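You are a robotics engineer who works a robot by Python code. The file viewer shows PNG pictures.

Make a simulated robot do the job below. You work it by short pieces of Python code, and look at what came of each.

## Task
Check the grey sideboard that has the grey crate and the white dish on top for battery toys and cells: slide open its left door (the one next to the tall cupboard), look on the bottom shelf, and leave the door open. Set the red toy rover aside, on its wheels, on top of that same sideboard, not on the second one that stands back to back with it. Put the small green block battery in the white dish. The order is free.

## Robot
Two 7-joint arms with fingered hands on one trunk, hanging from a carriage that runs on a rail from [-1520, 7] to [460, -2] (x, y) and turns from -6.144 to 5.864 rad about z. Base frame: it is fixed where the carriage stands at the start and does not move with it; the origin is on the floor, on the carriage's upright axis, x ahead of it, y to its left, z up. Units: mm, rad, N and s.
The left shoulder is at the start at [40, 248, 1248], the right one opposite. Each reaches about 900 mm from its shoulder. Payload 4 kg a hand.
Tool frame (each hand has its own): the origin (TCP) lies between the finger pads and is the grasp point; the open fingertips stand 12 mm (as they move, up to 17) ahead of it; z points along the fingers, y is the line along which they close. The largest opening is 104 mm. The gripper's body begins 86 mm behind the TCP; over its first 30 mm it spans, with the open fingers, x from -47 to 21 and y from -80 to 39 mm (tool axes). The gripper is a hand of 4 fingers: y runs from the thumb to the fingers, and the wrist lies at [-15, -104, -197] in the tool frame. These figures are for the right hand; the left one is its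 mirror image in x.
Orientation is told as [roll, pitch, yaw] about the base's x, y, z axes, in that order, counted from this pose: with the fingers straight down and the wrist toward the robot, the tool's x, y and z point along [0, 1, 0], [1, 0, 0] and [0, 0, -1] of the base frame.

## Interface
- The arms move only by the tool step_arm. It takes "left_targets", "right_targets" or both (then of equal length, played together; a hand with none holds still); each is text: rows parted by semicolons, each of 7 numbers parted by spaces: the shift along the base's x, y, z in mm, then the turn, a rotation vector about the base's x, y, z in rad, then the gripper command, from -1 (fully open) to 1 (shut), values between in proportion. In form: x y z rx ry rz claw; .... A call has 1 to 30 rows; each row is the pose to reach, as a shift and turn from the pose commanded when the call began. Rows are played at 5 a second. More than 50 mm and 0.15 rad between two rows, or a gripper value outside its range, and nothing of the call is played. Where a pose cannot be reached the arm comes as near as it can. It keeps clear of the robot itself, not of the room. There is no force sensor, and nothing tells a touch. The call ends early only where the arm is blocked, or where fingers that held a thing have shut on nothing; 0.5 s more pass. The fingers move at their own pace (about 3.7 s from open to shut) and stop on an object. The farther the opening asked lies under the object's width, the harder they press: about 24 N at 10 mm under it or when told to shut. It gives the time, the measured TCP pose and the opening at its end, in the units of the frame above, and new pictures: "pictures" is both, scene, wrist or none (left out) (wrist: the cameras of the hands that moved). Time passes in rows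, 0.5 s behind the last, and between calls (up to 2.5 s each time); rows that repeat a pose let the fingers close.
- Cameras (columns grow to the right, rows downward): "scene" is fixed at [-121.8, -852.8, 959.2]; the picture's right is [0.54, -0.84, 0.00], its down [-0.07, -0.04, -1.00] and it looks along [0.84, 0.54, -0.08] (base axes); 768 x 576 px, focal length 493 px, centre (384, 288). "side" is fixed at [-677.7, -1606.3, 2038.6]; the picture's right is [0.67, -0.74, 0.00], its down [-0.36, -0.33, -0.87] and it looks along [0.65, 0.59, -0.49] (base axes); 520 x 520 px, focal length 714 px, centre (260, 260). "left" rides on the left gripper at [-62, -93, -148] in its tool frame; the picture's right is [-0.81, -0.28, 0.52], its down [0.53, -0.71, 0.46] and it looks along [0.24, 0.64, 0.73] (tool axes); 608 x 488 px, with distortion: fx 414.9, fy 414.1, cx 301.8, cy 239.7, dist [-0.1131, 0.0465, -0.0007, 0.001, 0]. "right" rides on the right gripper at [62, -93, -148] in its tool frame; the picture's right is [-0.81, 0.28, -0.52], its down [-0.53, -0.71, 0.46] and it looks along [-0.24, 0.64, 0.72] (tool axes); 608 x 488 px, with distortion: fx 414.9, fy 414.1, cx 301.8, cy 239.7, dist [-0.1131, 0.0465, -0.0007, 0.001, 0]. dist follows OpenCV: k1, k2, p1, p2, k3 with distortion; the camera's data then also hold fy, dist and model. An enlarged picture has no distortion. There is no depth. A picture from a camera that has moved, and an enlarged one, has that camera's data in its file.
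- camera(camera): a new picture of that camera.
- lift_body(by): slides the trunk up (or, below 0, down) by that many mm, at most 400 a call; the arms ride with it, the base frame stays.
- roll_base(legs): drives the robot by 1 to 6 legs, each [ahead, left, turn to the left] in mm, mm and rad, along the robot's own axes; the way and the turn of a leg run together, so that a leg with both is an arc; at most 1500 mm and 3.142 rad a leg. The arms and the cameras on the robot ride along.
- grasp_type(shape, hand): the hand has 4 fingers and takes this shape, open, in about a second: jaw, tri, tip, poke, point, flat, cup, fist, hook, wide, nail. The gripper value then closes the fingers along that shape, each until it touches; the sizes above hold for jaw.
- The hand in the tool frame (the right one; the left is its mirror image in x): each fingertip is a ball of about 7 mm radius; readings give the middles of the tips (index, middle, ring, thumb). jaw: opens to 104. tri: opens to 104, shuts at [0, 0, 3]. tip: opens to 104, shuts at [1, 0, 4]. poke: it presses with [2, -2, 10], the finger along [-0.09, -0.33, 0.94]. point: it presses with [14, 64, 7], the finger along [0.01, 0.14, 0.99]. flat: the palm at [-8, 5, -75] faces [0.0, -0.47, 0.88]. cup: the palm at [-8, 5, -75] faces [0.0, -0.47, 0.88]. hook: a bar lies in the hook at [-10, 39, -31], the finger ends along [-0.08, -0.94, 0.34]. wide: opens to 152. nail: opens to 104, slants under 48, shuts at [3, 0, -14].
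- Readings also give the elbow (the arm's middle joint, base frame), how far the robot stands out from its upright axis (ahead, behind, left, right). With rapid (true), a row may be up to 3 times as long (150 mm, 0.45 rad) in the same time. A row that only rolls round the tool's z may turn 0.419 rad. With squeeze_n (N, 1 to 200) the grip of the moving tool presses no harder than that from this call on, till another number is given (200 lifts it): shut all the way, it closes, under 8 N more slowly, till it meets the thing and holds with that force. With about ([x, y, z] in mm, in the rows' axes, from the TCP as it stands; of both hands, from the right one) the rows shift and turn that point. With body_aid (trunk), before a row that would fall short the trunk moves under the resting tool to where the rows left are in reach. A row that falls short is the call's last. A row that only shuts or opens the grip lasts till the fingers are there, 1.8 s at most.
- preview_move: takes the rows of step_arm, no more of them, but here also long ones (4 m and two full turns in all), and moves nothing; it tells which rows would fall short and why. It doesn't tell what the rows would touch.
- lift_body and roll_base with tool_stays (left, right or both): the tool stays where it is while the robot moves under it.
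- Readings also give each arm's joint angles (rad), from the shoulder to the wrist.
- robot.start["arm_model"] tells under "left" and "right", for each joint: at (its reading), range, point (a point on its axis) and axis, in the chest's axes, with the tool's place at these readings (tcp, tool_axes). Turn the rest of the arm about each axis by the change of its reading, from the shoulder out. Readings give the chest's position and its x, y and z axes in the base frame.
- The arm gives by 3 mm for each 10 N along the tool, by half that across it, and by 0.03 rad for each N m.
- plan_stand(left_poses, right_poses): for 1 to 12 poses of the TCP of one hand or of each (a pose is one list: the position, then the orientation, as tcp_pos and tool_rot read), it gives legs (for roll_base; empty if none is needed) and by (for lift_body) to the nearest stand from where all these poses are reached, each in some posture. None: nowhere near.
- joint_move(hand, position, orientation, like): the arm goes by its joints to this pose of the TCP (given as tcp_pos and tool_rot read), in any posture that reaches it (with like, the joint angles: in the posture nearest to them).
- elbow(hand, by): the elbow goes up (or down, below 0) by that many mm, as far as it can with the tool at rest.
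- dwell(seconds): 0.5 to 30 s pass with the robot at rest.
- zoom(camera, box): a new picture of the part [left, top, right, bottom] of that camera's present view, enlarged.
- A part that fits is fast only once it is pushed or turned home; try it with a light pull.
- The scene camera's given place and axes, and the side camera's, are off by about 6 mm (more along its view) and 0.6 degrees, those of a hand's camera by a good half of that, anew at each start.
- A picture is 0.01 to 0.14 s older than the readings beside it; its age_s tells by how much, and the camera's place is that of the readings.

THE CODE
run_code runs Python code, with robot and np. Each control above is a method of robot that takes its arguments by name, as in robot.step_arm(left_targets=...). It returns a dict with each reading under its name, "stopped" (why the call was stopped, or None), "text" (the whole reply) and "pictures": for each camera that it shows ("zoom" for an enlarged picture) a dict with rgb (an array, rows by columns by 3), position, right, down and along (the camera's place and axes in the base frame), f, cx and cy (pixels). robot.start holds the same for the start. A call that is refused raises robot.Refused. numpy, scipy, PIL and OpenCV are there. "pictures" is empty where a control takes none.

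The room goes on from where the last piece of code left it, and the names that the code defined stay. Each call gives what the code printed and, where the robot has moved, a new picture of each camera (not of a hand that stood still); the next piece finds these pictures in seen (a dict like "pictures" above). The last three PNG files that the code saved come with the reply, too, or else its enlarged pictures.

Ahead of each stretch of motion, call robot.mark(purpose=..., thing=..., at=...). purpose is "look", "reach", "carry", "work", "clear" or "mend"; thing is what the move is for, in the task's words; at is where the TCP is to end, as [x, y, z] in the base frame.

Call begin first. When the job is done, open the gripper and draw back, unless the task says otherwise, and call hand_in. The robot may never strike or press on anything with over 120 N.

Request:
begin()

```text
The code runs in /workdir/runs/start0.
time: 0.0
left_tcp_pos: [607.6, 162.3, 1188.8]
left_tool_rot: [-0.001, 0.0, 0.0]
left_gripper_width: 103.5
left_shape: jaw
left_fingertips: [[-5.8, 57.8, 2.4], [11.8, 59.2, 3.7], [27.6, 59.3, 0.1], [-0.4, -59.3, 2.2]]
left_joint angles: [1.459, 0.674, -1.056, 1.719, 1.009, -1.635, 0.874]
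left_elbow: [310.6, 430.5, 1234.0]
right_tcp_pos: [580.0, -287.9, 1205.2]
right_tool_rot: [0.001, 0.0, 0.0]
right_gripper_width: 103.5
right_shape: jaw
right_fingertips: [[6.0, 58.0, 3.5], [-11.9, 58.6, 3.9], [-28.7, 59.5, 0.2], [0.1, -58.5, 2.2]]
right_joint angles: [1.471, 1.007, -1.028, 1.812, -1.958, 1.55, -2.44]
right_elbow: [235.8, -511.3, 1240.8]
trunk travel left (down, up): [-370.0, 393.0]
robot x, y, heading: [1.8, 1.2, 0.001]
stands out: [683.0, 94.0, 511.0, 588.0]
chest position: [-0.2, 0.9, 1247.8]
chest axes: [[1.0, 0.0, 0.0], [0.0, 1.0, 0.0], [0.0, 0.0, 1.0]]
at 0 s; pictures: scene, right, left, side
```

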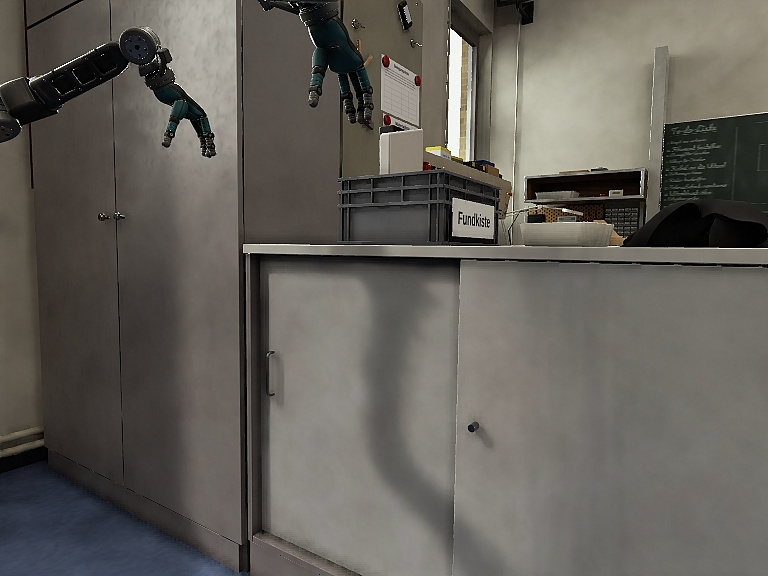

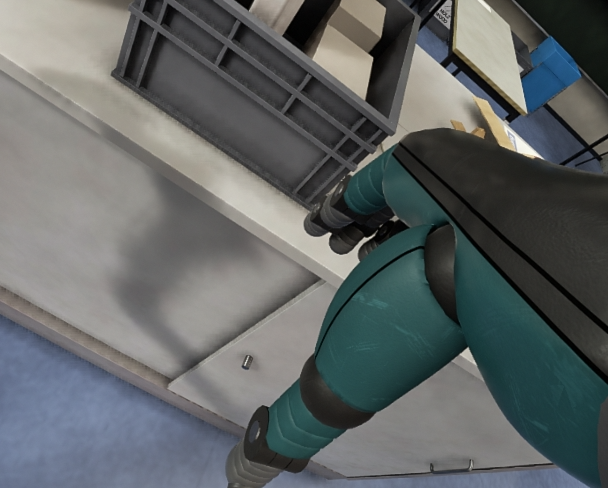

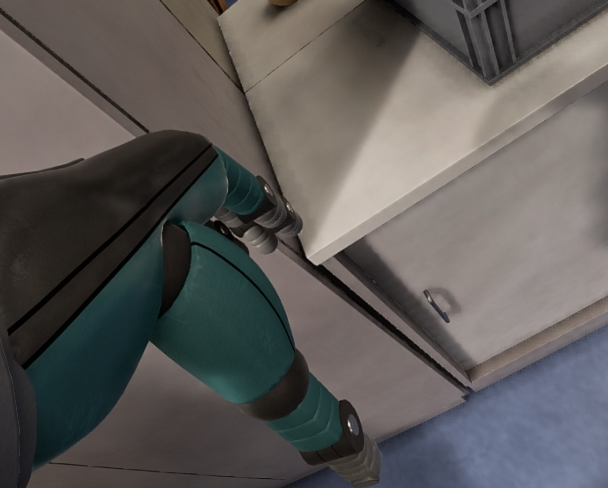

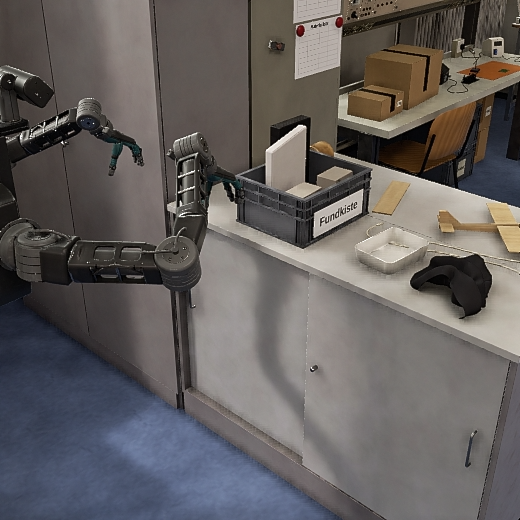

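```python
import json, cv2
from PIL import Image
s=robot.start
print(s.keys())
for k,v in s['pictures'].items():
    print(k,{kk:(vv if kk!='rgb' else vv.shape) for kk,vv in v.items()})
print(json.dumps(s['arm_model'],default=lambda o:np.array(o).tolist()))
z1=robot.zoom(camera='scene',box=[220,320,340,410])
z2=robot.zoom(camera='left',box=[390,260,490,340])
z3=robot.zoom(camera='side',box=[150,260,250,360])
for z in (z1,z2,z3):
    print({kk:(vv if kk!='rgb' else vv.shape) for kk,vv in z['pictures']['zoom'].items()})
```

```text
dict_keys(['stopped', 'text', 'time', 'left_tcp_pos', 'left_tool_rot', 'left_gripper_width', 'left_shape', 'left_fingertips', 'left_joint angles', 'left_elbow', 'right_tcp_pos', 'right_tool_rot', 'right_gripper_width', 'right_shape', 'right_fingertips', 'right_joint angles', 'right_elbow', 'trunk travel left (down, up)', 'robot x, y, heading', 'stands out', 'chest position', 'chest axes', 'pictures', 'arm_model'])
scene {'position': array([-121.8, -852.8,  959.2]), 'right': array([ 0.5401, -0.8416,  0.    ]), 'down': array([-0.0692, -0.0444, -0.9966]), 'along': array([ 0.8387,  0.5383, -0.0823]), 'f': 492.6, 'cx': 384.0, 'cy': 288.0, 'age_s': 0.098, 'rgb': (576, 768, 3)}
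right {'position': array([ 489.7, -224.6, 1352. ]), 'right': array([ 0.2757, -0.8106,  0.5168]), 'down': array([-0.7133, -0.5329, -0.4553]), 'along': array([ 0.6444, -0.2431, -0.725 ]), 'f': 414.9, 'cx': 301.8, 'cy': 239.7, 'fy': 414.1, 'dist': array([-0.1131,  0.0465, -0.0007,  0.001 ,  0.    ]), 'model': 'radial', 'age_s': 0.039, 'rgb': (488, 608, 3)}
left {'position': array([ 512.9,   98.7, 1336.6]), 'right': array([-0.2758, -0.8107, -0.5165]), 'down': array([-0.714 ,  0.5325, -0.4546]), 'along': array([ 0.6436,  0.2434, -0.7257]), 'f': 414.9, 'cx': 301.8, 'cy': 239.7, 'fy': 414.1, 'dist': array([-0.1131,  0.0465, -0.0007,  0.001 ,  0.    ]), 'model': 'radial', 'age_s': 0.028, 'rgb': (488, 608, 3)}
side {'position': array([ -677.7, -1606.3,  2038.6]), 'right': array([ 0.6737, -0.739 ,  0.    ]), 'down': array([-0.3594, -0.3276, -0.8738]), 'along': array([ 0.6458,  0.5887, -0.4863]), 'f': 714.3, 'cx': 260.0, 'cy': 260.0, 'age_s': 0.077, 'rgb': (520, 520, 3)}
{"left": {"at": [1.45962, 0.67405, -1.05627, 1.71897, 1.00793, -1.63502, 0.87389], "range": [[-1.15192, 2.96706], [-0.40143, 2.56563], [-2.56563, 2.56563], [0.03491, 2.51327], [-2.86234, 2.86234], [-2.00713, 2.00713], [-3.00197, 3.00197]], "point": [[40.0, 176.5, 0.0], [40.0, 248.3, 0.0], [115.6, 309.0, -8.4], [310.2, 429.9, -14.9], [389.8, 359.7, 33.5], [503.0, 176.9, 137.9], [536.0, 176.9, 94.0]], "axis": [[0.0, -1.0, 0.0], [0.111, 0.0, 0.9938], [-0.7765, -0.6242, 0.0867], [0.2086, -0.3845, -0.8993], [-0.4734, 0.7649, -0.4368], [-0.6125, -0.6423, -0.4608], [-0.6013, 0.0002, 0.799]], "slides": [false, false, false, false, false, false, false], "tcp": [607.3, 161.8, -59.4], "tool_axes": [[-0.0003, 1.0, -0.0004], [1.0, 0.0003, -0.0006], [-0.0006, -0.0005, -1.0]]}, "right": {"at": [1.47201, 1.00636, -1.02748, 1.81095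, -1.95878, 1.55038, -2.43945], "range": [[-1.15192, 2.96706], [-0.40143, 2.56563], [-2.56563, 2.56563], [0.03491, 2.51327], [-2.86234, 2.86234], [-2.00713, 2.00713], [-3.00197, 3.00197]], "point": [[40.0, -176.5, 0.0], [40.0, -248.3, 0.0], [91.8, -330.5, -5.1], [236.4, -508.3, -3.5], [327.9, -457.6, 48.0], [476.6, -303.2, 153.9], [509.7, -303.2, 110.0]], "axis": [[0.0, -1.0, 0.0], [-0.0986, 0.0, -0.9951], [0.5324, -0.8448, -0.0528], [-0.3502, -0.2766, 0.8949], [0.6219, 0.6458, 0.443], [-0.5159, 0.7634, -0.3887], [0.6017, 0.0, -0.7987]], "slides": [false, false, false, false, false, false, false], "tcp": [581.0, -288.2, -43.4], "tool_axes": [[-0.0001, 1.0, 0.0], [1.0, 0.0001, -0.0001], [-0.0001, 0.0, -1.0]]}}
{'position': array([-121.8, -852.8,  959.2]), 'right': array([ 0.5401, -0.8416,  0.    ]), 'down': array([-0.0692, -0.0444, -0.9966]), 'along': array([ 0.8387,  0.5383, -0.0823]), 'f': 3152.8, 'cx': 1049.6, 'cy': -204.8, 'age_s': 0.098, 'rgb': (576, 768, 3)}
{'position': array([ 512.9,   98.7, 1336.6]), 'right': array([-0.2758, -0.8107, -0.5165]), 'down': array([-0.714 ,  0.5325, -0.4546]), 'along': array([ 0.6436,  0.2434, -0.7257]), 'f': 2407.6, 'cx': -514.1, 'cy': -116.1, 'age_s': 0.028, 'rgb': (486, 608, 3)}
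{'position': array([ -677.7, -1606.3,  2038.6]), 'right': array([ 0.6737, -0.739 ,  0.    ]), 'down': array([-0.3594, -0.3276, -0.8738]), 'along': array([ 0.6458,  0.5887, -0.4863]), 'f': 3714.6, 'cx': 572.0, 'cy': 0.0, 'age_s': 0.077, 'rgb': (520, 520, 3)}
at 0 s; pictures: 002_zoom.png, 003_zoom.png, 004_zoom.png
```

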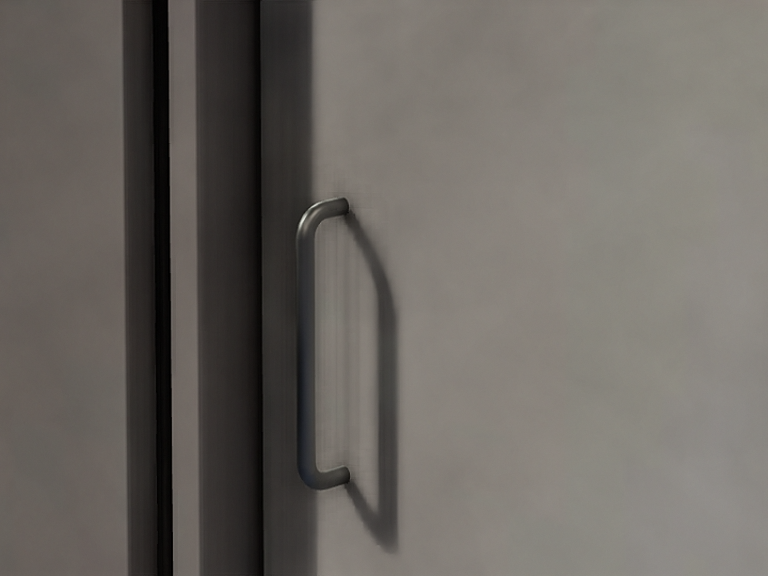

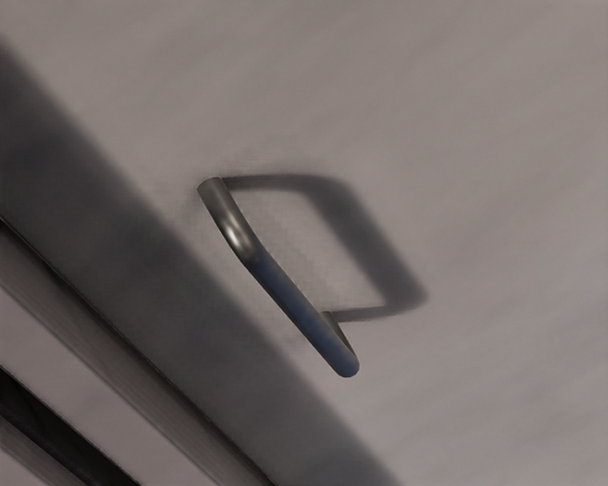

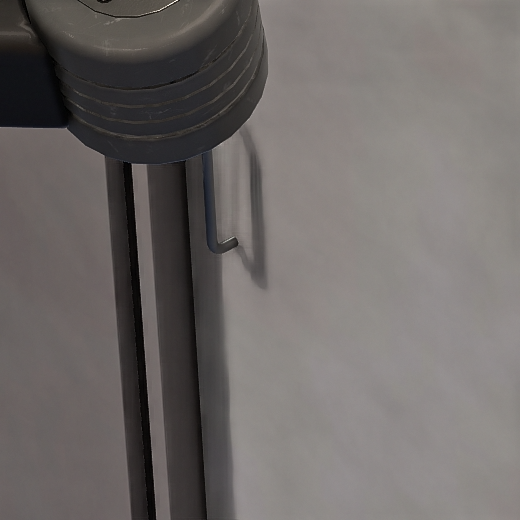

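```python
np.set_printoptions(precision=3,suppress=True,linewidth=160)
from scipy.spatial.transform import Rotation as Rot
def ray(p,uv):
    u,v=uv
    if 'dist' in p and p.get('dist') is not None:
        K=np.array([[p['f'],0,p['cx']],[0,p.get('fy',p['f']),p['cy']],[0,0,1]])
        x,y=cv2.undistortPoints(np.array([[[u,v]]],float),K,np.array(p['dist'],float))[0,0]
    else:
        x=(u-p['cx'])/p['f'];y=(v-p['cy'])/p.get('fy',p['f'])
    d=np.array(p['right'])*x+np.array(p['down'])*y+np.array(p['along'])
    return np.array(p['position'],float),d/np.linalg.norm(d)
def tri(*obs):
    A=np.zeros((3,3));b=np.zeros(3);R=[]
    for p,uv in obs:
        o,d=ray(p,uv);M=np.eye(3)-np.outer(d,d);A+=M;b+=M@o;R.append((o,M))
    X=np.linalg.solve(A,b)
    return X,[round(float(np.linalg.norm(M@(X-o))),1) for o,M in R]
def hit(p,uv,ax,val):
    o,d=ray(p,uv);return o+d*(val-o[ax])/d[ax]
def proj(p,X):
    X=np.atleast_2d(np.array(X,float))-p['position']
    c=np.stack([X@p['right'],X@p['down'],X@p['along']],1)
    if p.get('dist') is not None:
        K=np.array([[p['f'],0,p['cx']],[0,p.get('fy',p['f']),p['cy']],[0,0,1]])
        return cv2.projectPoints(c,np.zeros(3),np.zeros(3),K,np.array(p['dist'],float))[0][:,0]
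    return np.stack([c[:,0]/c[:,2]*p['f']+p['cx'],c[:,1]/c[:,2]*p.get('fy',p['f'])+p['cy']],1)
def Z(cam,box): return robot.zoom(camera=cam,box=box)['pictures']['zoom']
P0=s['pictures']
a,b,c=[z['pictures']['zoom'] for z in (z1,z2,z3)]
print('top foot',tri((a,(346,206)),(b,(209,185))))
print('bot foot',tri((a,(346,475)),(b,(323,318)),(c,(236,241))))
print('bot foot',tri((a,(346,475)),(b,(323,318))))
print('top corner',tri((P0['scene'],(244,244)),(P0['left'],(309,259)),(P0['side'],(168,205))))
za=Z('scene',[230,150,530,375]); zb=Z('side',[220,110,520,410]); zc=Z('scene',[220,440,400,575])
```

```text
top foot (array([854.102, 143.934, 665.084]), [4.0, 4.0])
bot foot (array([856.409, 141.043, 545.597]), [2.2, 8.2, 9.9])
bot foot (array([851.094, 142.863, 546.171]), [3.2, 3.2])
top corner (array([822.238, 218.416, 963.932]), [5.3, 11.0, 7.6])
at 0 s; pictures: 005_zoom.png, 006_zoom.png, 007_zoom.png
```

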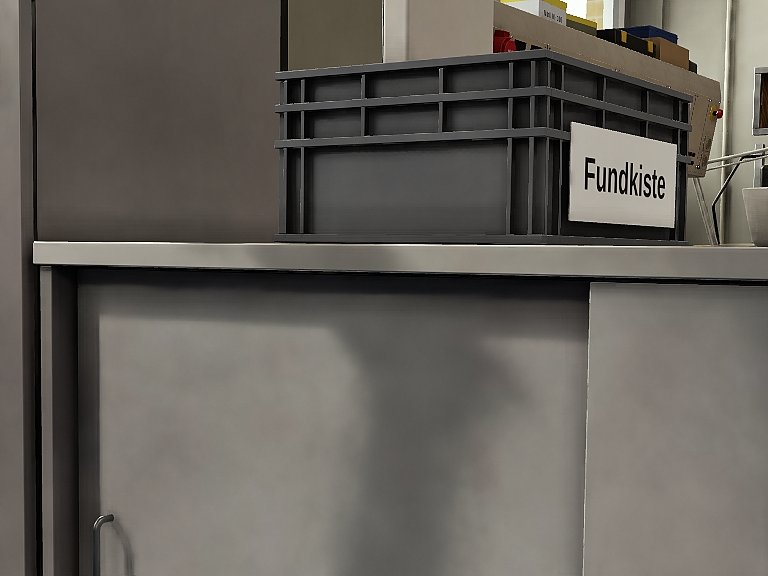

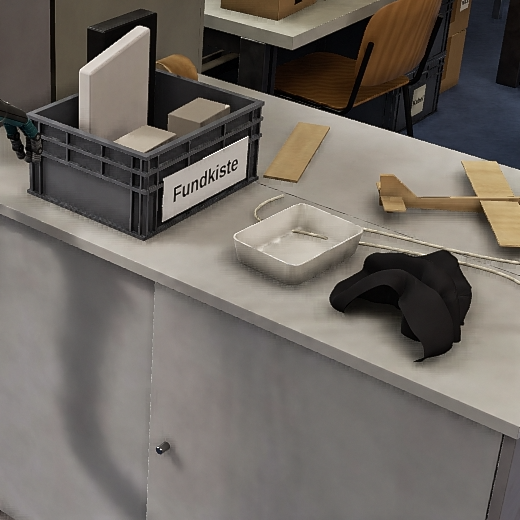

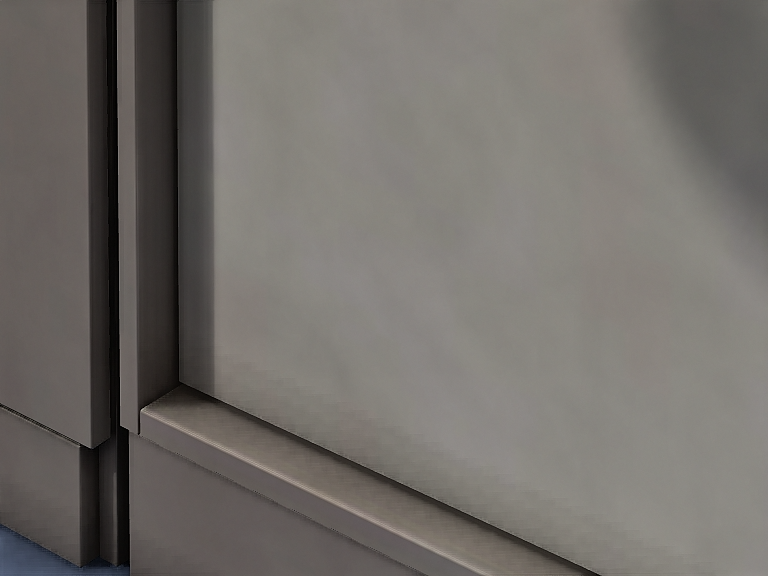

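```python
zl1=Z('left',[280,220,380,300]); zl2=Z('left',[430,340,530,420]); zl3=Z('left',[430,20,560,124])
```

```text
at 0 s; pictures: 008_zoom.png, 009_zoom.png, 010_zoom.png
```

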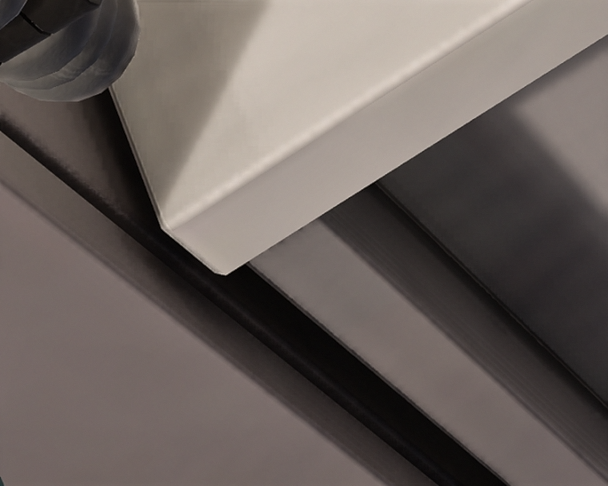

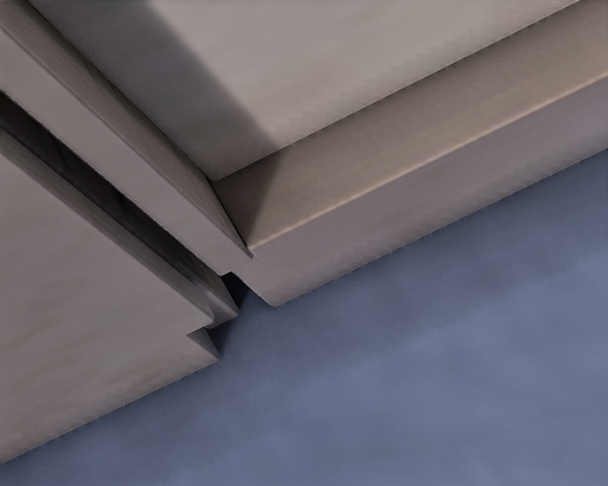

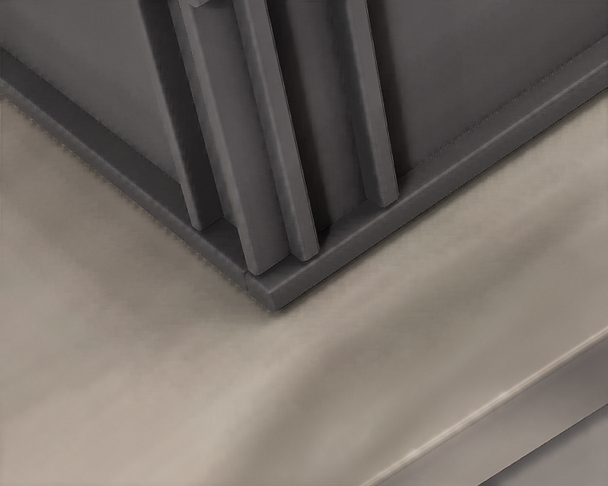

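```python
zr1=Z('right',[150,250,350,410]); zr2=Z('right',[90,0,290,160]); zr3=Z('right',[260,80,440,224])
```

```text
at 0 s; pictures: 011_zoom.png, 012_zoom.png, 013_zoom.png
```

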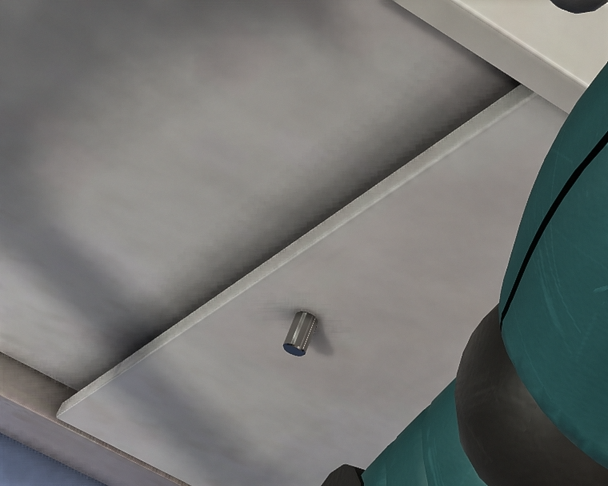

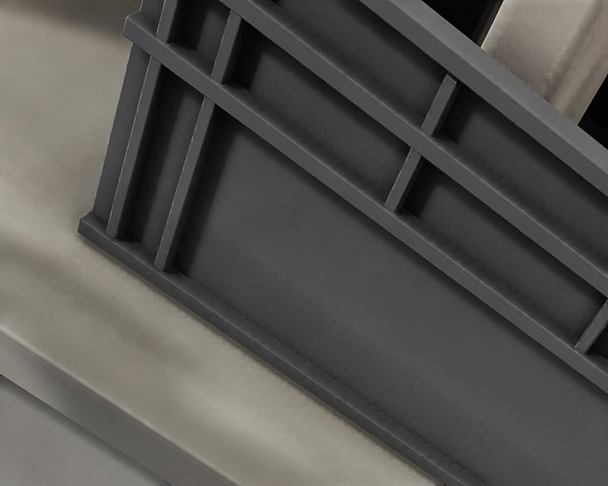

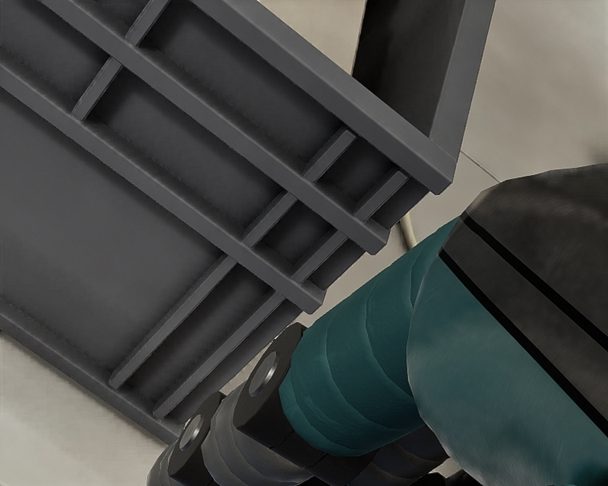

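```python
zs1=Z('side',[160,340,330,510]); zs2=Z('side',[150,130,330,310]); zs3=Z('scene',[420,225,640,445])
```

```text
at 0 s; pictures: 014_zoom.png, 015_zoom.png, 016_zoom.png
```

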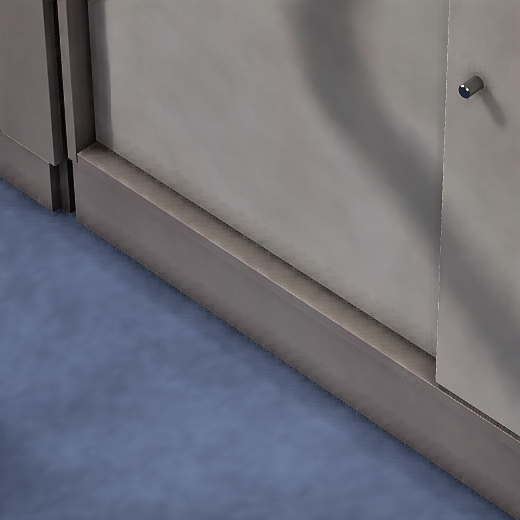

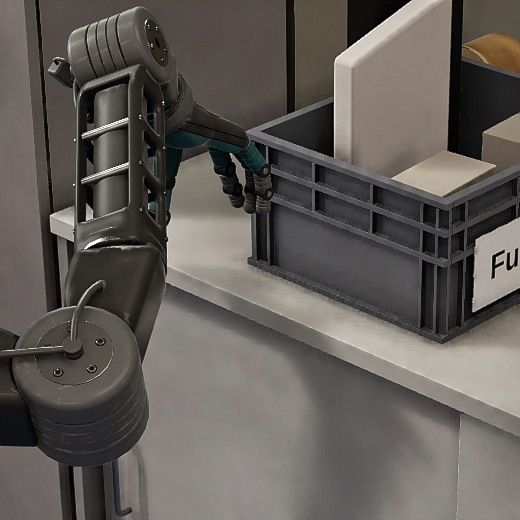

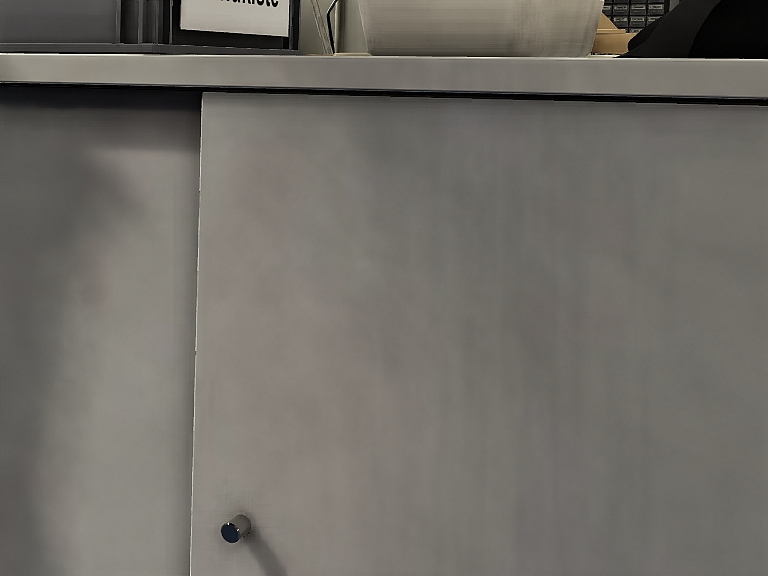

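```python
R0=np.array([[0,1,0],[1,0,0],[0,0,-1]],float).T
def Rtool(rpy): return Rot.from_euler('xyz',rpy).as_matrix()@R0
def rpy_of(R): return Rot.from_matrix(R@R0.T).as_euler('xyz')
def tips(st,h):
    return np.array(st[h+'_tcp_pos'])+np.array(st[h+'_fingertips'])@Rtool(st[h+'_tool_rot']).T
def save(p,name,pts=None,r=None):
    im=np.ascontiguousarray(p['rgb']).copy()
    if pts is not None:
        for X in np.atleast_2d(pts):
            uv=proj(p,X)[0]; rr=3 if r is None else int(r*p['f']/((X-p['position'])@p['along']))
            if np.all(np.abs(uv)<5000): cv2.circle(im,(int(round(uv[0])),int(round(uv[1]))),abs(rr),(255,0,0),1)
    Image.fromarray(im).save(name)
f1=Z('scene',[140,90,240,165]); f2=Z('scene',[290,60,390,135]); f3=Z('side',[90,125,170,205])
save(f1,'f1.png',tips(s,'left'),7);save(f2,'f2.png',tips(s,'right'),7);save(f3,'f3.png',tips(s,'left'),7)
print(proj(f1,tips(s,'left')),proj(f2,tips(s,'right')),proj(f3,tips(s,'left')))
```

```text
[[519.195 480.537]
 [486.907 491.27 ]
 [454.837 484.911]
 [165.271 416.175]] [[435.046 443.226]
 [495.788 435.064]
 [554.668 410.134]
 [133.652 315.178]] [[308.577 245.833]
 [288.621 238.867]
 [268.233 224.384]
 [111.602 308.4  ]]
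at 0 s; pictures: f1.png, f2.png, f3.png
```

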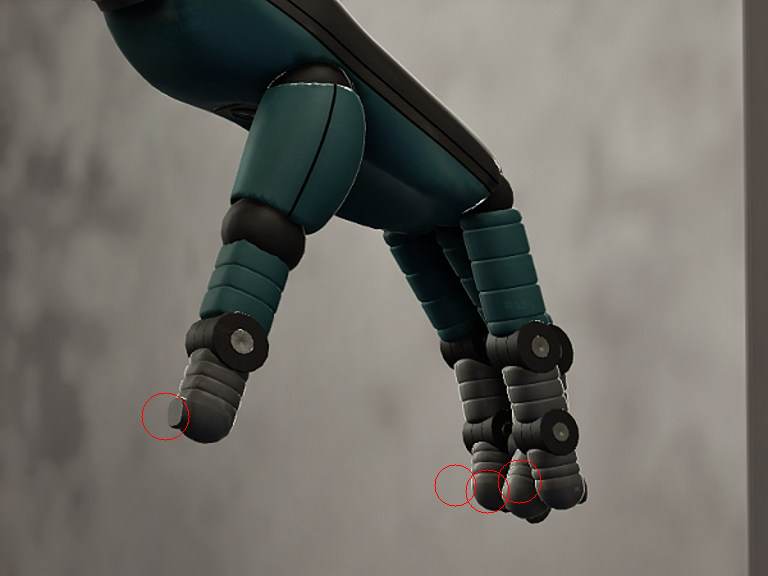

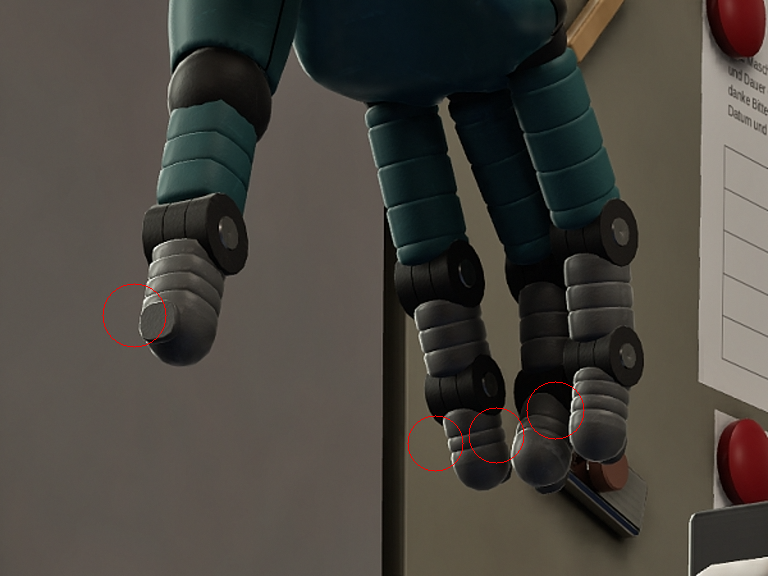

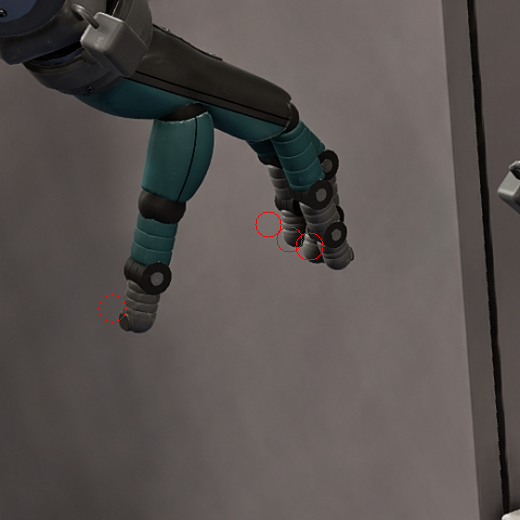

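```python
from scipy.optimize import least_squares
cams=['scene','side','left','right']
CAL={k:np.zeros(6) for k in cams}
def cor(p,cam,e=None):
    e=CAL[cam] if e is None else e
    M=np.stack([p['right'],p['down'],p['along']],1)
    U,_,Vt=np.linalg.svd(M);M=U@Vt
    M2=M@Rot.from_rotvec(e[3:]).as_matrix()
    q=dict(p);q['position']=np.array(p['position'])+M@e[:3];q['right'],q['down'],q['along']=M2.T
    return q
OBS={
'hTop':[('scene',a,(346,206)),('left',b,(209,185))],
'hBot':[('scene',a,(346,475)),('left',b,(323,318)),('side',c,(236,241))],
'topTL':[('scene',za,(34,241)),('left',zl1,(165,229)),('side',zs2,(50,216))],
'topBL':[('scene',za,(34,264)),('left',zl1,(223,275)),('side',zs2,(51,232))],
'doorBL':[('scene',zc,(180,382)),('left',zl2,(213,181)),('side',zs1,(96,142))],
'plateFL':[('scene',zc,(141,409)),('left',zl2,(251,248)),('side',zs1,(78,153))],
'crateFLb':[('left',zl3,(276,310)),('right',zr2,(78,232)),('side',zs2,(250,264)),('scene',za,(275,241))],
'crateFRt':[('right',zr3,(452,180)),('side',zs2,(447,201)),('scene',za,(548,49))],
'lock':[('right',zr1,(294,350)),('side',zs1,(464,91)),('scene',zs3,(230,532))],
'rdoorBL':[('right',zr1,(57,417)),('side',zs1,(436,381))],
'crateFLt':[('scene',za,(275,72)),('side',zs2,(247,131))],
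'cupPl':[('scene',zc,(82,566)),('left',zl2,(219,358)),('side',zs1,(53,210))],
'plinth':[('left',zl2,(274,307)),('side',zs1,(77,220))],
}
tl,tr=tips(s,'left'),tips(s,'right')
KN=[('scene',f1,(559,485),tl[0]),('scene',f1,(209,415),tl[3]),('scene',f2,(481,461),tr[0]),('scene',f2,(599,433),tr[2]),('scene',f2,(182,331),tr[3]),('side',f3,(338,256),tl[0]),('side',f3,(140,318),tl[3])]
FLOOR=['cupPl','plinth']
def BA():
    names=list(OBS)
    X0=np.array([tri(*[(p,uv) for _,p,uv in OBS[n]])[0] for n in names])
    def ang(q,uv,X):
        o,d=ray(q,uv);v=X-o;n=np.linalg.norm(v);v=v/n
        return np.cross(d,v)/np.hypot(0.0008,0.7/n)
    def res(x):
        E={k:x[6*i:6*i+6] for i,k in enumerate(cams)};X=x[24:].reshape(-1,3);r=[]
        for k in cams:
            f=1 if k in('scene','side') else .55
            r+=list(E[k][:3]/(np.array([4,4,7])*f))+list(E[k][3:]/(0.008*f))
        for n,Xi in zip(names,X):
            for k,p,uv in OBS[n]: r+=list(ang(cor(p,k,E[k]),uv,Xi))
            if n in FLOOR: r.append(Xi[2]/3)
        for k,p,uv,Xi in KN: r+=list(ang(cor(p,k,E[k]),uv,Xi)/1.5)
        return np.array(r)
    o=least_squares(res,np.r_[np.zeros(24),X0.ravel()],loss='soft_l1',x_scale='jac')
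    for i,k in enumerate(cams): CAL[k]=o.x[6*i:6*i+6];print(k,CAL[k][:3],np.degrees(CAL[k][3:]))
    PT={}
    for n,Xi in zip(names,o.x[24:].reshape(-1,3)): PT[n]=Xi;print(n,Xi.round(1),tri(*[(cor(p,k),uv) for k,p,uv in OBS[n]])[1])
    print(o.cost)
    return PT
PT=BA()
```

```text
scene [-1.425 -2.508  1.561] [ 0.17  -0.353 -0.695]
side [-0.773 -0.122 -2.862] [ 0.055 -0.338  0.074]
left [-1.046 -1.155  3.093] [ 0.07  -0.382  0.035]
right [1.986 0.5   3.385] [-0.201  0.213  0.001]
hTop [855.3 150.9 668.4] [0.3, 0.3]
hBot [854.  150.1 548.6] [0.3, 0.2, 0.4]
topTL [815.3 227.1 969.4] [0.9, 0.6, 1.0]
topBL [816.5 227.7 945.2] [0.3, 0.3, 0.5]
doorBL [854.8 203.6 130.7] [1.0, 0.5, 1.5]
plateFL [821.  204.2 128.8] [0.5, 0.3, 0.4]
crateFLb [879.7 -55.1 972.1] [0.2, 0.9, 1.6, 0.9]
crateFRt [ 879.8 -354.3 1139.4] [1.0, 1.8, 1.1]
lock [ 796.8 -469.3  599.6] [0.1, 0.2, 0.2]
rdoorBL [ 821.2 -426.   133.7] [0.2, 0.2]
crateFLt [ 880.1  -54.6 1139.6] [1.3, 1.3]
cupPl [813.4 257.5   0.5] [1.2, 0.3, 1.4]
plinth [823.8 220.1   0.1] [0.1, 0.1]
8.740751953061244
at 0 s; pictures: none, as the robot has not moved
```

```python
ca,cb=cor(a,'scene'),cor(b,'left')
print('bar',hit(ca,(306,340),1,150.5),hit(ca,(297,340),1,150.5),hit(ca,(315,340),1,150.5), hit(cb,(290,302),1,150.5))
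o1,d1=ray(ca,(306,340));o2,d2=ray(cb,(290,302))
t=np.linalg.solve(np.stack([d1[:2],-d2[:2]],1),(o2-o1)[:2]);print('bar xy',o1+d1*t[0], 'dia',18/ca['f']*t[0])
czb=cor(zb,'side')
for n,uv in dict(seam1=(262,184),seam2=(400,229),edge1=(0,200),edge2=(519,423),dishb=(297,283)).items(): print(n,hit(czb,uv,2,970))
L0=cor(P0['left'],'left')
for n,uv in dict(seamL=(245,93),seam=(362,2)).items(): print(n,hit(L0,uv,2,970))
print('cup door corner',tri((cor(zc,'scene'),(92,447)),(cor(zl2,'left'),(213,322)),(cor(zs1,'side'),(55,165))))
AM=s['arm_model']
def fk(h,q,full=False):
    m=AM[h];R=np.eye(3);t=np.zeros(3);pts=[];axs=[]
    for i in range(7):
        p=np.array(m['point'][i]);ax=np.array(m['axis'][i]);ax=ax/np.linalg.norm(ax)
        pts.append(R@p+t);axs.append(R@ax)
        th=q[i]-m['at'][i];K=np.array([[0,-ax[2],ax[1]],[ax[2],0,-ax[0]],[-ax[1],ax[0],0]])
        Ri=np.eye(3)+np.sin(th)*K+(1-np.cos(th))*K@K
        t=t+R@(p-Ri@p);R=R@Ri
    P=R@np.array(m['tcp'])+t;Rt=R@np.array(m['tool_axes']).T
    return (P,Rt,np.array(pts),np.array(axs)) if full else (P,Rt)
def Rz(a): return Rot.from_euler('z',a).as_matrix()
def ik(h,P,R,q0,chest,head=0,it=80):
    Rc=Rz(head);Pc=Rc.T@(np.array(P)-chest);Rl=Rc.T@R
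    q=np.array(q0,float);rg=np.array(AM[h]['range'])
    for _ in range(it):
        p,r,pts,axs=fk(h,q,True)
        e=np.r_[(Pc-p)/300,Rot.from_matrix(Rl@r.T).as_rotvec()]
        if np.linalg.norm(e)<1e-3: break
        J=np.vstack([np.cross(axs,p-pts).T/300,axs.T])
        dq=J.T@np.linalg.solve(J@J.T+1e-3*np.eye(6),e)
        act=((q<=rg[:,0]+.031)&(dq<0))|((q>=rg[:,1]-.031)&(dq>0))
        if act.any():
            J[:,act]=0;dq=J.T@np.linalg.solve(J@J.T+1e-3*np.eye(6),e)
        dq*=min(1,.3/np.abs(dq).max())
        q=np.clip(q+dq,rg[:,0]+.03,rg[:,1]-.03)
    p,r,pts,axs=fk(h,q,True)
    return q,np.linalg.norm(e),pts@Rc.T+chest
def Raxes(z,y):
    z=np.array(z,float);z/=np.linalg.norm(z);y=np.array(y,float);y-=z*(y@z);y/=np.linalg.norm(y)
    return np.stack([np.cross(y,z),y,z],1)
def pose(P,R): return list(map(float,P))+list(map(float,rpy_of(R)))
for h,sg in(('left',1),('right',-1)):
  for yaw in(-.4,0,.4):
    R=Rz(yaw)@Raxes([1,0,-.4],[0,sg,0])
    r=robot.plan_stand(**{h+'_poses':[pose([830,y,610],R) for y in(150,-100,-360)]})
    print(h,yaw,r['text'])
```

```text
bar [831.325 150.5   613.752] [826.099 150.5   614.839] [836.585 150.5   612.657] [826.405 150.5   634.327]
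bar xy [832.233 151.454 613.42 ] dia 8.142860132987302
seam1 [1224.466 -372.918  970.   ]
seam2 [1236.086 -674.731  970.   ]
edge1 [822.124 -35.941 970.   ]
edge2 [  814.36  -1104.101   970.   ]
dishb [ 938.58  -644.788  970.   ]
seamL [1224.308  226.842  970.   ]
seam [1226.67   -31.585  970.   ]
cup door corner (array([808.083, 239.963,  95.894]), [0.5, 0.9, 0.7])
left -0.4 legs: [[69.9, -0.3, 0.0], [0.0, 0.0, -1.571]]
by: -300.0
left 0 legs: [[229.4, -1.0, 0.0], [0.0, 0.0, -1.571]]
by: -300.0
left 0.4 legs: [[369.9, -1.7, 0.0], [0.0, 0.0, -1.571]]
by: -300.0
right -0.4 legs: [[230.1, -1.0, 0.0], [0.0, 0.0, 1.047]]
by: -300.0
right 0 legs: [[79.4, -0.4, 0.0], [0.0, 0.0, 1.047]]
by: -300.0
right 0.4 legs: [[379.4, -1.7, 0.0]]
by: -300.0
at 0 s; pictures: scene, side
```

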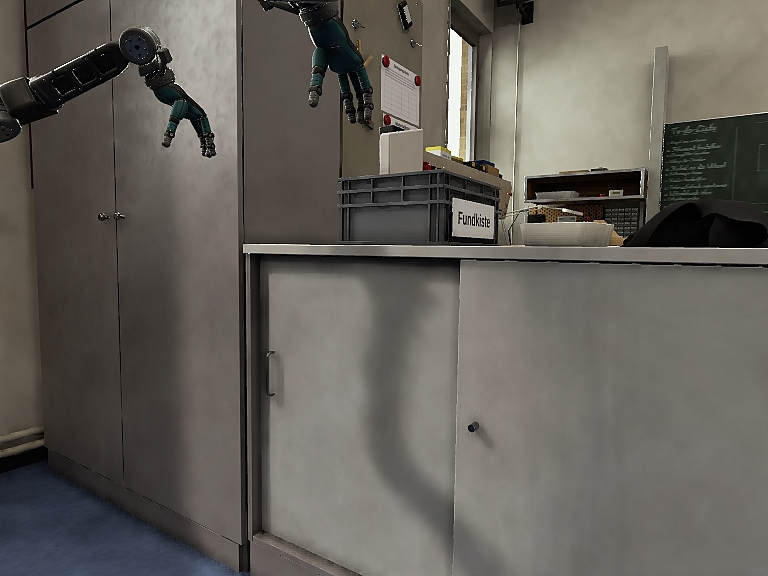

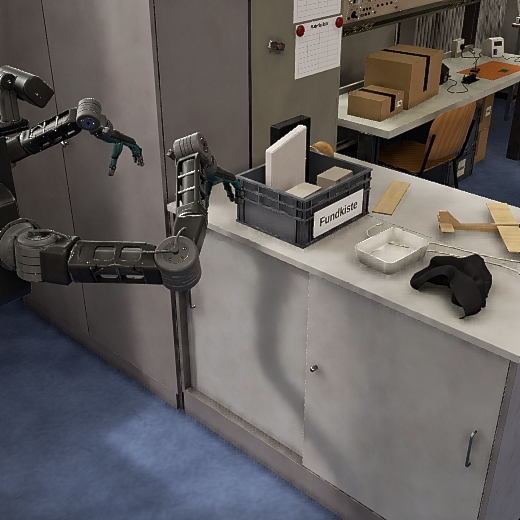

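```python
from scipy.spatial.transform import Slerp
def interp(P1,R1,P2,R2,n):
    sl=Slerp([0,1],Rot.from_matrix([R1,R2]))
    return [(np.array(P1)*(1-t)+np.array(P2)*t,sl(t).as_matrix()) for t in np.linspace(0,1,n+1)[1:]]
for pitch in(.2,.35):
  Rh=Raxes([np.cos(pitch),0,-np.sin(pitch)],[0,1,0])
  ch=np.array([0,0,878.]);q=np.array(s['left_joint angles'])
  for P,R in interp([607,162,819],R0,[760,151,630],Rh,20): q,e,pts=ik('left',P,R,q,ch)
  print('pre',pitch,q,round(e,3),pts[3].round())
  for cx,hd in((150,-1.0),(250,-.9),(250,-1.1),(330,-.8),(400,-.7)):
    q2=q.copy();em=0
    for t in np.linspace(0,1,15):
        q2,e,pts=ik('left',[760,151,630],Rh,q2,np.array([cx*t,0,878]),hd*t);em=max(em,e)
    print('  ',cx,hd,q2,round(em,3),pts[3].round())
    for y in np.linspace(151,-365,12):
        q2,e,pts=ik('left',[834,y,615],Rh,q2,np.array([cx,0,878]),hd);em=max(em,e)
        if y in(151,-365): print('        ',y,q2,round(em,3),pts[3].round())
```

```text
pre 0.2 [ 0.825  0.142 -0.964  1.129 -0.687 -1.402  2.972] 0.0 [290. 269. 671.]
   150 -1.0 [-0.852  0.343  0.379  2.43  -0.912 -1.692  2.972] 0.0 [369. 341. 658.]
         151.0 [-0.707  0.433  0.454  2.226 -0.803 -1.605  2.956] 0.001 [415. 321. 640.]
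         -365.0 [ 0.775 -0.207  0.113  0.777 -1.623 -1.683  2.972] 0.102 [ 459. -139.  672.]
   250 -0.9 [-0.847  0.008  0.097  2.483 -1.363 -1.528  2.95 ] 0.063 [335. 301. 640.]
         151.0 [-0.692  0.071  0.274  2.405 -1.157 -1.455  2.83 ] 0.063 [380. 286. 610.]
         -365.0 [ 0.694 -0.371 -0.082  0.88  -1.631 -1.828  2.972] 0.075 [ 510. -121.  666.]
   250 -1.1 [-0.871 -0.371  0.361  2.483 -1.403 -1.294  2.972] 0.127 [296. 220. 659.]
         151.0 [-0.776 -0.27   0.544  2.468 -1.162 -1.229  2.852] 0.127 [334. 226. 633.]
         -365.0 [ 0.605 -0.298  0.123  1.061 -1.742 -1.806  2.972] 0.127 [ 499. -145.  639.]
   330 -0.8 [-0.941 -0.082 -0.173  2.483 -1.66  -1.541  2.972] 0.113 [344. 297. 663.]
         151.0 [-0.799 -0.058  0.032  2.483 -1.409 -1.411  2.879] 0.113 [376. 283. 630.]
         -365.0 [ 0.615 -0.371 -0.475  0.949 -1.425 -1.977  2.972] 0.118 [577. -86. 651.]
   400 -0.7 [-0.886  0.291 -0.557  2.483 -1.741 -1.977  2.972] 0.348 [466. 370. 658.]
         151.0 [-0.856  0.133 -0.264  2.483 -1.539 -1.636  2.972] 0.348 [442. 336. 644.]
         -365.0 [ 0.484 -0.371 -0.723  1.088 -1.384 -1.977  2.972] 0.348 [623. -42. 628.]
pre 0.35 [ 0.952  0.202 -1.119  1.161 -0.392 -1.497  2.901] 0.0 [311. 286. 701.]
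   150 -1.0 [-0.93   0.539  0.431  2.483 -0.633 -1.864  2.968] 0.004 [421. 366. 693.]
         151.0 [-0.801  0.616  0.492  2.275 -0.528 -1.757  2.947] 0.004 [459. 347. 680.]
         -365.0 [ 0.9   -0.21   0.196  0.675 -1.57  -1.707  2.972] 0.011 [ 473. -159.  704.]
   250 -0.9 [-0.775  0.025  0.106  2.483 -1.264 -1.598  2.789] 0.126 [351. 291. 625.]
         151.0 [-0.662  0.085  0.309  2.467 -1.009 -1.528  2.638] 0.126 [389. 283. 606.]
         -365.0 [ 0.79  -0.371 -0.059  0.773 -1.505 -1.873  2.972] 0.126 [ 522. -136.  687.]
   250 -1.1 [-0.892 -0.371  0.356  2.483 -1.334 -1.3    2.918] 0.18 [294. 224. 663.]
         151.0 [-0.643 -0.351  0.636  2.483 -1.065 -1.192  2.594] 0.18 [330. 183. 614.]
         -365.0 [ 0.629 -0.353  0.206  1.123 -1.725 -1.783  2.839] 0.18 [ 487. -154.  648.]
   330 -0.8 [-0.944 -0.344 -0.14   2.483 -1.693 -1.326  2.92 ] 0.154 [296. 229. 675.]
         151.0 [-0.702 -0.371  0.122  2.483 -1.436 -1.188  2.653] 0.154 [334. 189. 626.]
         -365.0 [ 0.665 -0.371 -0.459  0.915 -1.288 -1.977  2.97 ] 0.154 [585. -94. 661.]
   400 -0.7 [-1.044 -0.08  -0.454  2.483 -1.792 -1.598  2.972] 0.137 [363. 304. 692.]
         151.0 [-0.886 -0.298 -0.177  2.483 -1.643 -1.288  2.823] 0.137 [358. 229. 659.]
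         -365.0 [ 0.5   -0.371 -0.702  1.117 -1.272 -1.977  2.926] 0.258 [627. -44. 630.]
at 0 s; pictures: none, as the robot has not moved
```

```python
def marg(h,q):
    rg=np.array(AM[h]['range']);return np.minimum(q-rg[:,0],rg[:,1]-q)
def ikm(h,P,R,q0,chest,head=0,it=25):
    # IK that drifts away from the limits in the null space
    q,e,pts=ik(h,P,R,q0,chest,head,30);rg=np.array(AM[h]['range'])
    for _ in range(3):
        p,r,pp,axs=fk(h,q,True);J=np.vstack([np.cross(axs,p-pp).T/300,axs.T]);n=np.linalg.svd(J)[2][-1]
        g=np.exp(-(q-rg[:,0])/.25)-np.exp(-(rg[:,1]-q)/.25)
        st=np.clip(n@g*.4,-.08,.08)
        if abs(st)<.01:break
        q,e,pts=ik(h,P,R,q+n*st,chest,head,10)
    return q,e,pts
import time;t0=time.time();out=[]
for h,sg in(('left',1),('right',-1)):
 for pitch in(.2,.4):
  for yaw in(0,.25):
    Rh=Rz(-sg*yaw)@Raxes([np.cos(pitch),0,-np.sin(pitch)],[0,sg,0])
    for cx,hd in(((100,-1.2),(150,-1.0),(200,-.9),(150,-1.4)) if sg>0 else ((80,.7),(150,.7),(100,1.),(220,.5),(300,.3),(200,.9))):
        ch=np.array([cx,0,878.]);q=np.array(s[h+'_joint angles']);p0=Rz(hd)@fk(h,q)[0]+ch
        path=interp(p0,Rz(hd)@R0,[760,151,630],Rh,10)+[([834,y,615],Rh) for y in np.linspace(151,-365,8)]
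        em=0;mm=9;
        for P,R in path:
            q,e,pts=ikm(h,P,R,q,ch,hd);em=max(em,e);m=marg(h,q)
            if m.min()<mm:mm=m.min();j=m.argmin()
        print(h,pitch,yaw,cx,hd,'err',round(em,3),'marg',round(mm,2),j,q)
print(time.time()-t0)
```

```text
left 0.2 0 100 -1.2 err 0.309 marg 0.03 3 [ 0.751 -0.035  0.366  0.882 -1.68  -1.594  2.971]
left 0.2 0 150 -1.0 err 0.223 marg 0.03 3 [ 0.767 -0.14  -0.022  0.769 -1.489 -1.746  2.972]
left 0.2 0 200 -0.9 err 0.231 marg 0.03 3 [ 0.748 -0.25  -0.157  0.755 -1.477 -1.816  2.972]
left 0.2 0 150 -1.4 err 0.763 marg 0.03 2 [ 2.422  1.943 -2.536  2.123  0.049 -1.976  2.972]
left 0.2 0.25 100 -1.2 err 0.664 marg 0.03 3 [ 0.538  0.321 -0.21   1.196 -1.04  -1.691  2.922]
left 0.2 0.25 150 -1.0 err 0.725 marg 0.03 3 [ 0.654  0.032 -0.31   1.036 -1.207 -1.668  2.946]
left 0.2 0.25 200 -0.9 err 0.304 marg 0.03 3 [ 0.637 -0.183 -0.273  0.995 -1.397 -1.646  2.947]
code8:35: RuntimeWarning: divide by zero encountered in scalar divide
  dq*=min(1,.3/np.abs(dq).max())
left 0.2 0.25 150 -1.4 err 0.64 marg 0.03 2 [ 2.369  1.937 -2.536  2.157  0.026 -1.849  2.972]
left 0.4 0 100 -1.2 err 0.891 marg 0.02 1 [ 0.77   0.187 -0.049  0.906 -1.103 -1.83   2.862]
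left 0.4 0 150 -1.0 err 0.655 marg 0.03 2 [ 0.916 -0.122 -0.038  0.656 -1.291 -1.796  2.96 ]
left 0.4 0 200 -0.9 err 0.768 marg 0.03 2 [ 0.911 -0.355  0.142  0.635 -1.57  -1.767  2.972]
left 0.4 0 150 -1.4 err 1.016 marg 0.03 3 [ 2.455  1.88  -2.536  2.061  0.269 -1.977  2.972]
left 0.4 0.25 100 -1.2 err 0.585 marg 0.03 3 [ 0.655  0.543 -0.517  1.248 -0.547 -1.89   2.896]
left 0.4 0.25 150 -1.0 err 0.508 marg 0.03 3 [ 0.682  0.03  -0.276  1.095 -1.076 -1.719  2.751]
left 0.4 0.25 200 -0.9 err 0.315 marg 0.03 3 [ 0.663 -0.193 -0.239  1.06  -1.271 -1.692  2.746]
left 0.4 0.25 150 -1.4 err 0.532 marg 0.03 2 [ 0.345  0.059  0.345  1.584 -1.306 -1.588  2.521]
right 0.2 0 80 0.7 err 0.326 marg 0.03 2 [ 1.757  1.41  -2.536  1.641 -2.832  1.612  0.667]
right 0.2 0 150 0.7 err 0.389 marg 0.02 5 [ 1.677  1.424 -2.536  1.842 -2.832  1.846  0.817]
right 0.2 0 100 1.0 err 0.515 marg 0.02 4 [-0.725  2.127 -1.05   1.989 -2.832  1.323  1.7  ]
right 0.2 0 220 0.5 err 0.359 marg 0.01 5 [ 1.736  1.265 -2.536  2.055 -2.832  1.957  0.796]
right 0.2 0 300 0.3 err 0.325 marg 0.03 5 [ 1.74   1.074 -2.536  2.223 -2.832  1.977  0.828]
right 0.2 0 200 0.9 err 0.478 marg 0.02 4 [-0.87   2.193 -0.909  2.238 -2.842  1.568  1.804]
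right 0.2 0.25 80 0.7 err 0.419 marg 0.02 4 [-1.122  2.536 -0.661  1.908 -2.832  1.236  1.776]
right 0.2 0.25 150 0.7 err 0.587 marg 0.03 2 [ 1.651  1.364 -2.536  1.826 -2.832  1.785  0.807]
right 0.2 0.25 100 1.0 err 0.462 marg 0.03 2 [-1.122  2.25  -0.895  1.988 -2.832  1.354  1.955]
right 0.2 0.25 220 0.5 err 0.528 marg 0.03 2 [ 1.784  1.254 -2.536  2.086 -2.832  1.88   0.7  ]
right 0.2 0.25 300 0.3 err 0.472 marg 0.03 2 [ 1.79   1.053 -2.536  2.269 -2.832  1.977  0.747]
right 0.2 0.25 200 0.9 err 0.607 marg 0.02 4 [ 1.059  1.368 -2.536  1.855 -2.832  1.977  1.48 ]
right 0.4 0 80 0.7 err 0.048 marg 0.03 2 [-0.409  2.079 -0.689  1.928 -2.799  1.224  0.899]
right 0.4 0 150 0.7 err 0.095 marg 0.03 2 [-0.497  2.218 -0.768  2.145 -2.821  1.31   1.15 ]
right 0.4 0 100 1.0 err 0.012 marg 0.01 5 [-0.803  2.283 -1.08   2.041 -2.832  1.063  1.705]
right 0.4 0 220 0.5 err 0.28 marg 0.03 2 [ 1.926  1.482 -2.536  2.141 -2.832  1.816  0.404]
right 0.4 0 300 0.3 err 0.224 marg 0.03 2 [ 1.874  1.263 -2.536  2.302 -2.832  1.899  0.513]
right 0.4 0 200 0.9 err 0.139 marg 0.01 5 [-0.991  2.421 -0.936  2.303 -2.832  1.283  1.881]
right 0.4 0.25 80 0.7 err 0.355 marg 0.03 4 [-0.992  2.536 -0.692  1.941 -2.832  1.105  1.551]
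right 0.4 0.25 150 0.7 err 0.365 marg 0.03 2 [-1.005  2.536 -0.691  2.137 -2.832  1.313  1.618]
right 0.4 0.25 100 1.0 err 0.43 marg 0.02 4 [-1.122  2.348 -0.93   2.05  -2.832  1.199  1.877]
right 0.4 0.25 220 0.5 err 0.323 marg 0.03 2 [-0.88   2.536 -0.457  2.264 -2.832  1.405  1.348]
right 0.4 0.25 300 0.3 err 0.391 marg 0.02 2 [ 2.075  1.49  -2.536  2.355 -2.832  1.648  0.102]
right 0.4 0.25 200 0.9 err 0.507 marg 0.03 2 [-1.122  2.446 -0.852  2.297 -2.832  1.409  1.898]
5.253774881362915
at 0 s; pictures: none, as the robot has not moved
```

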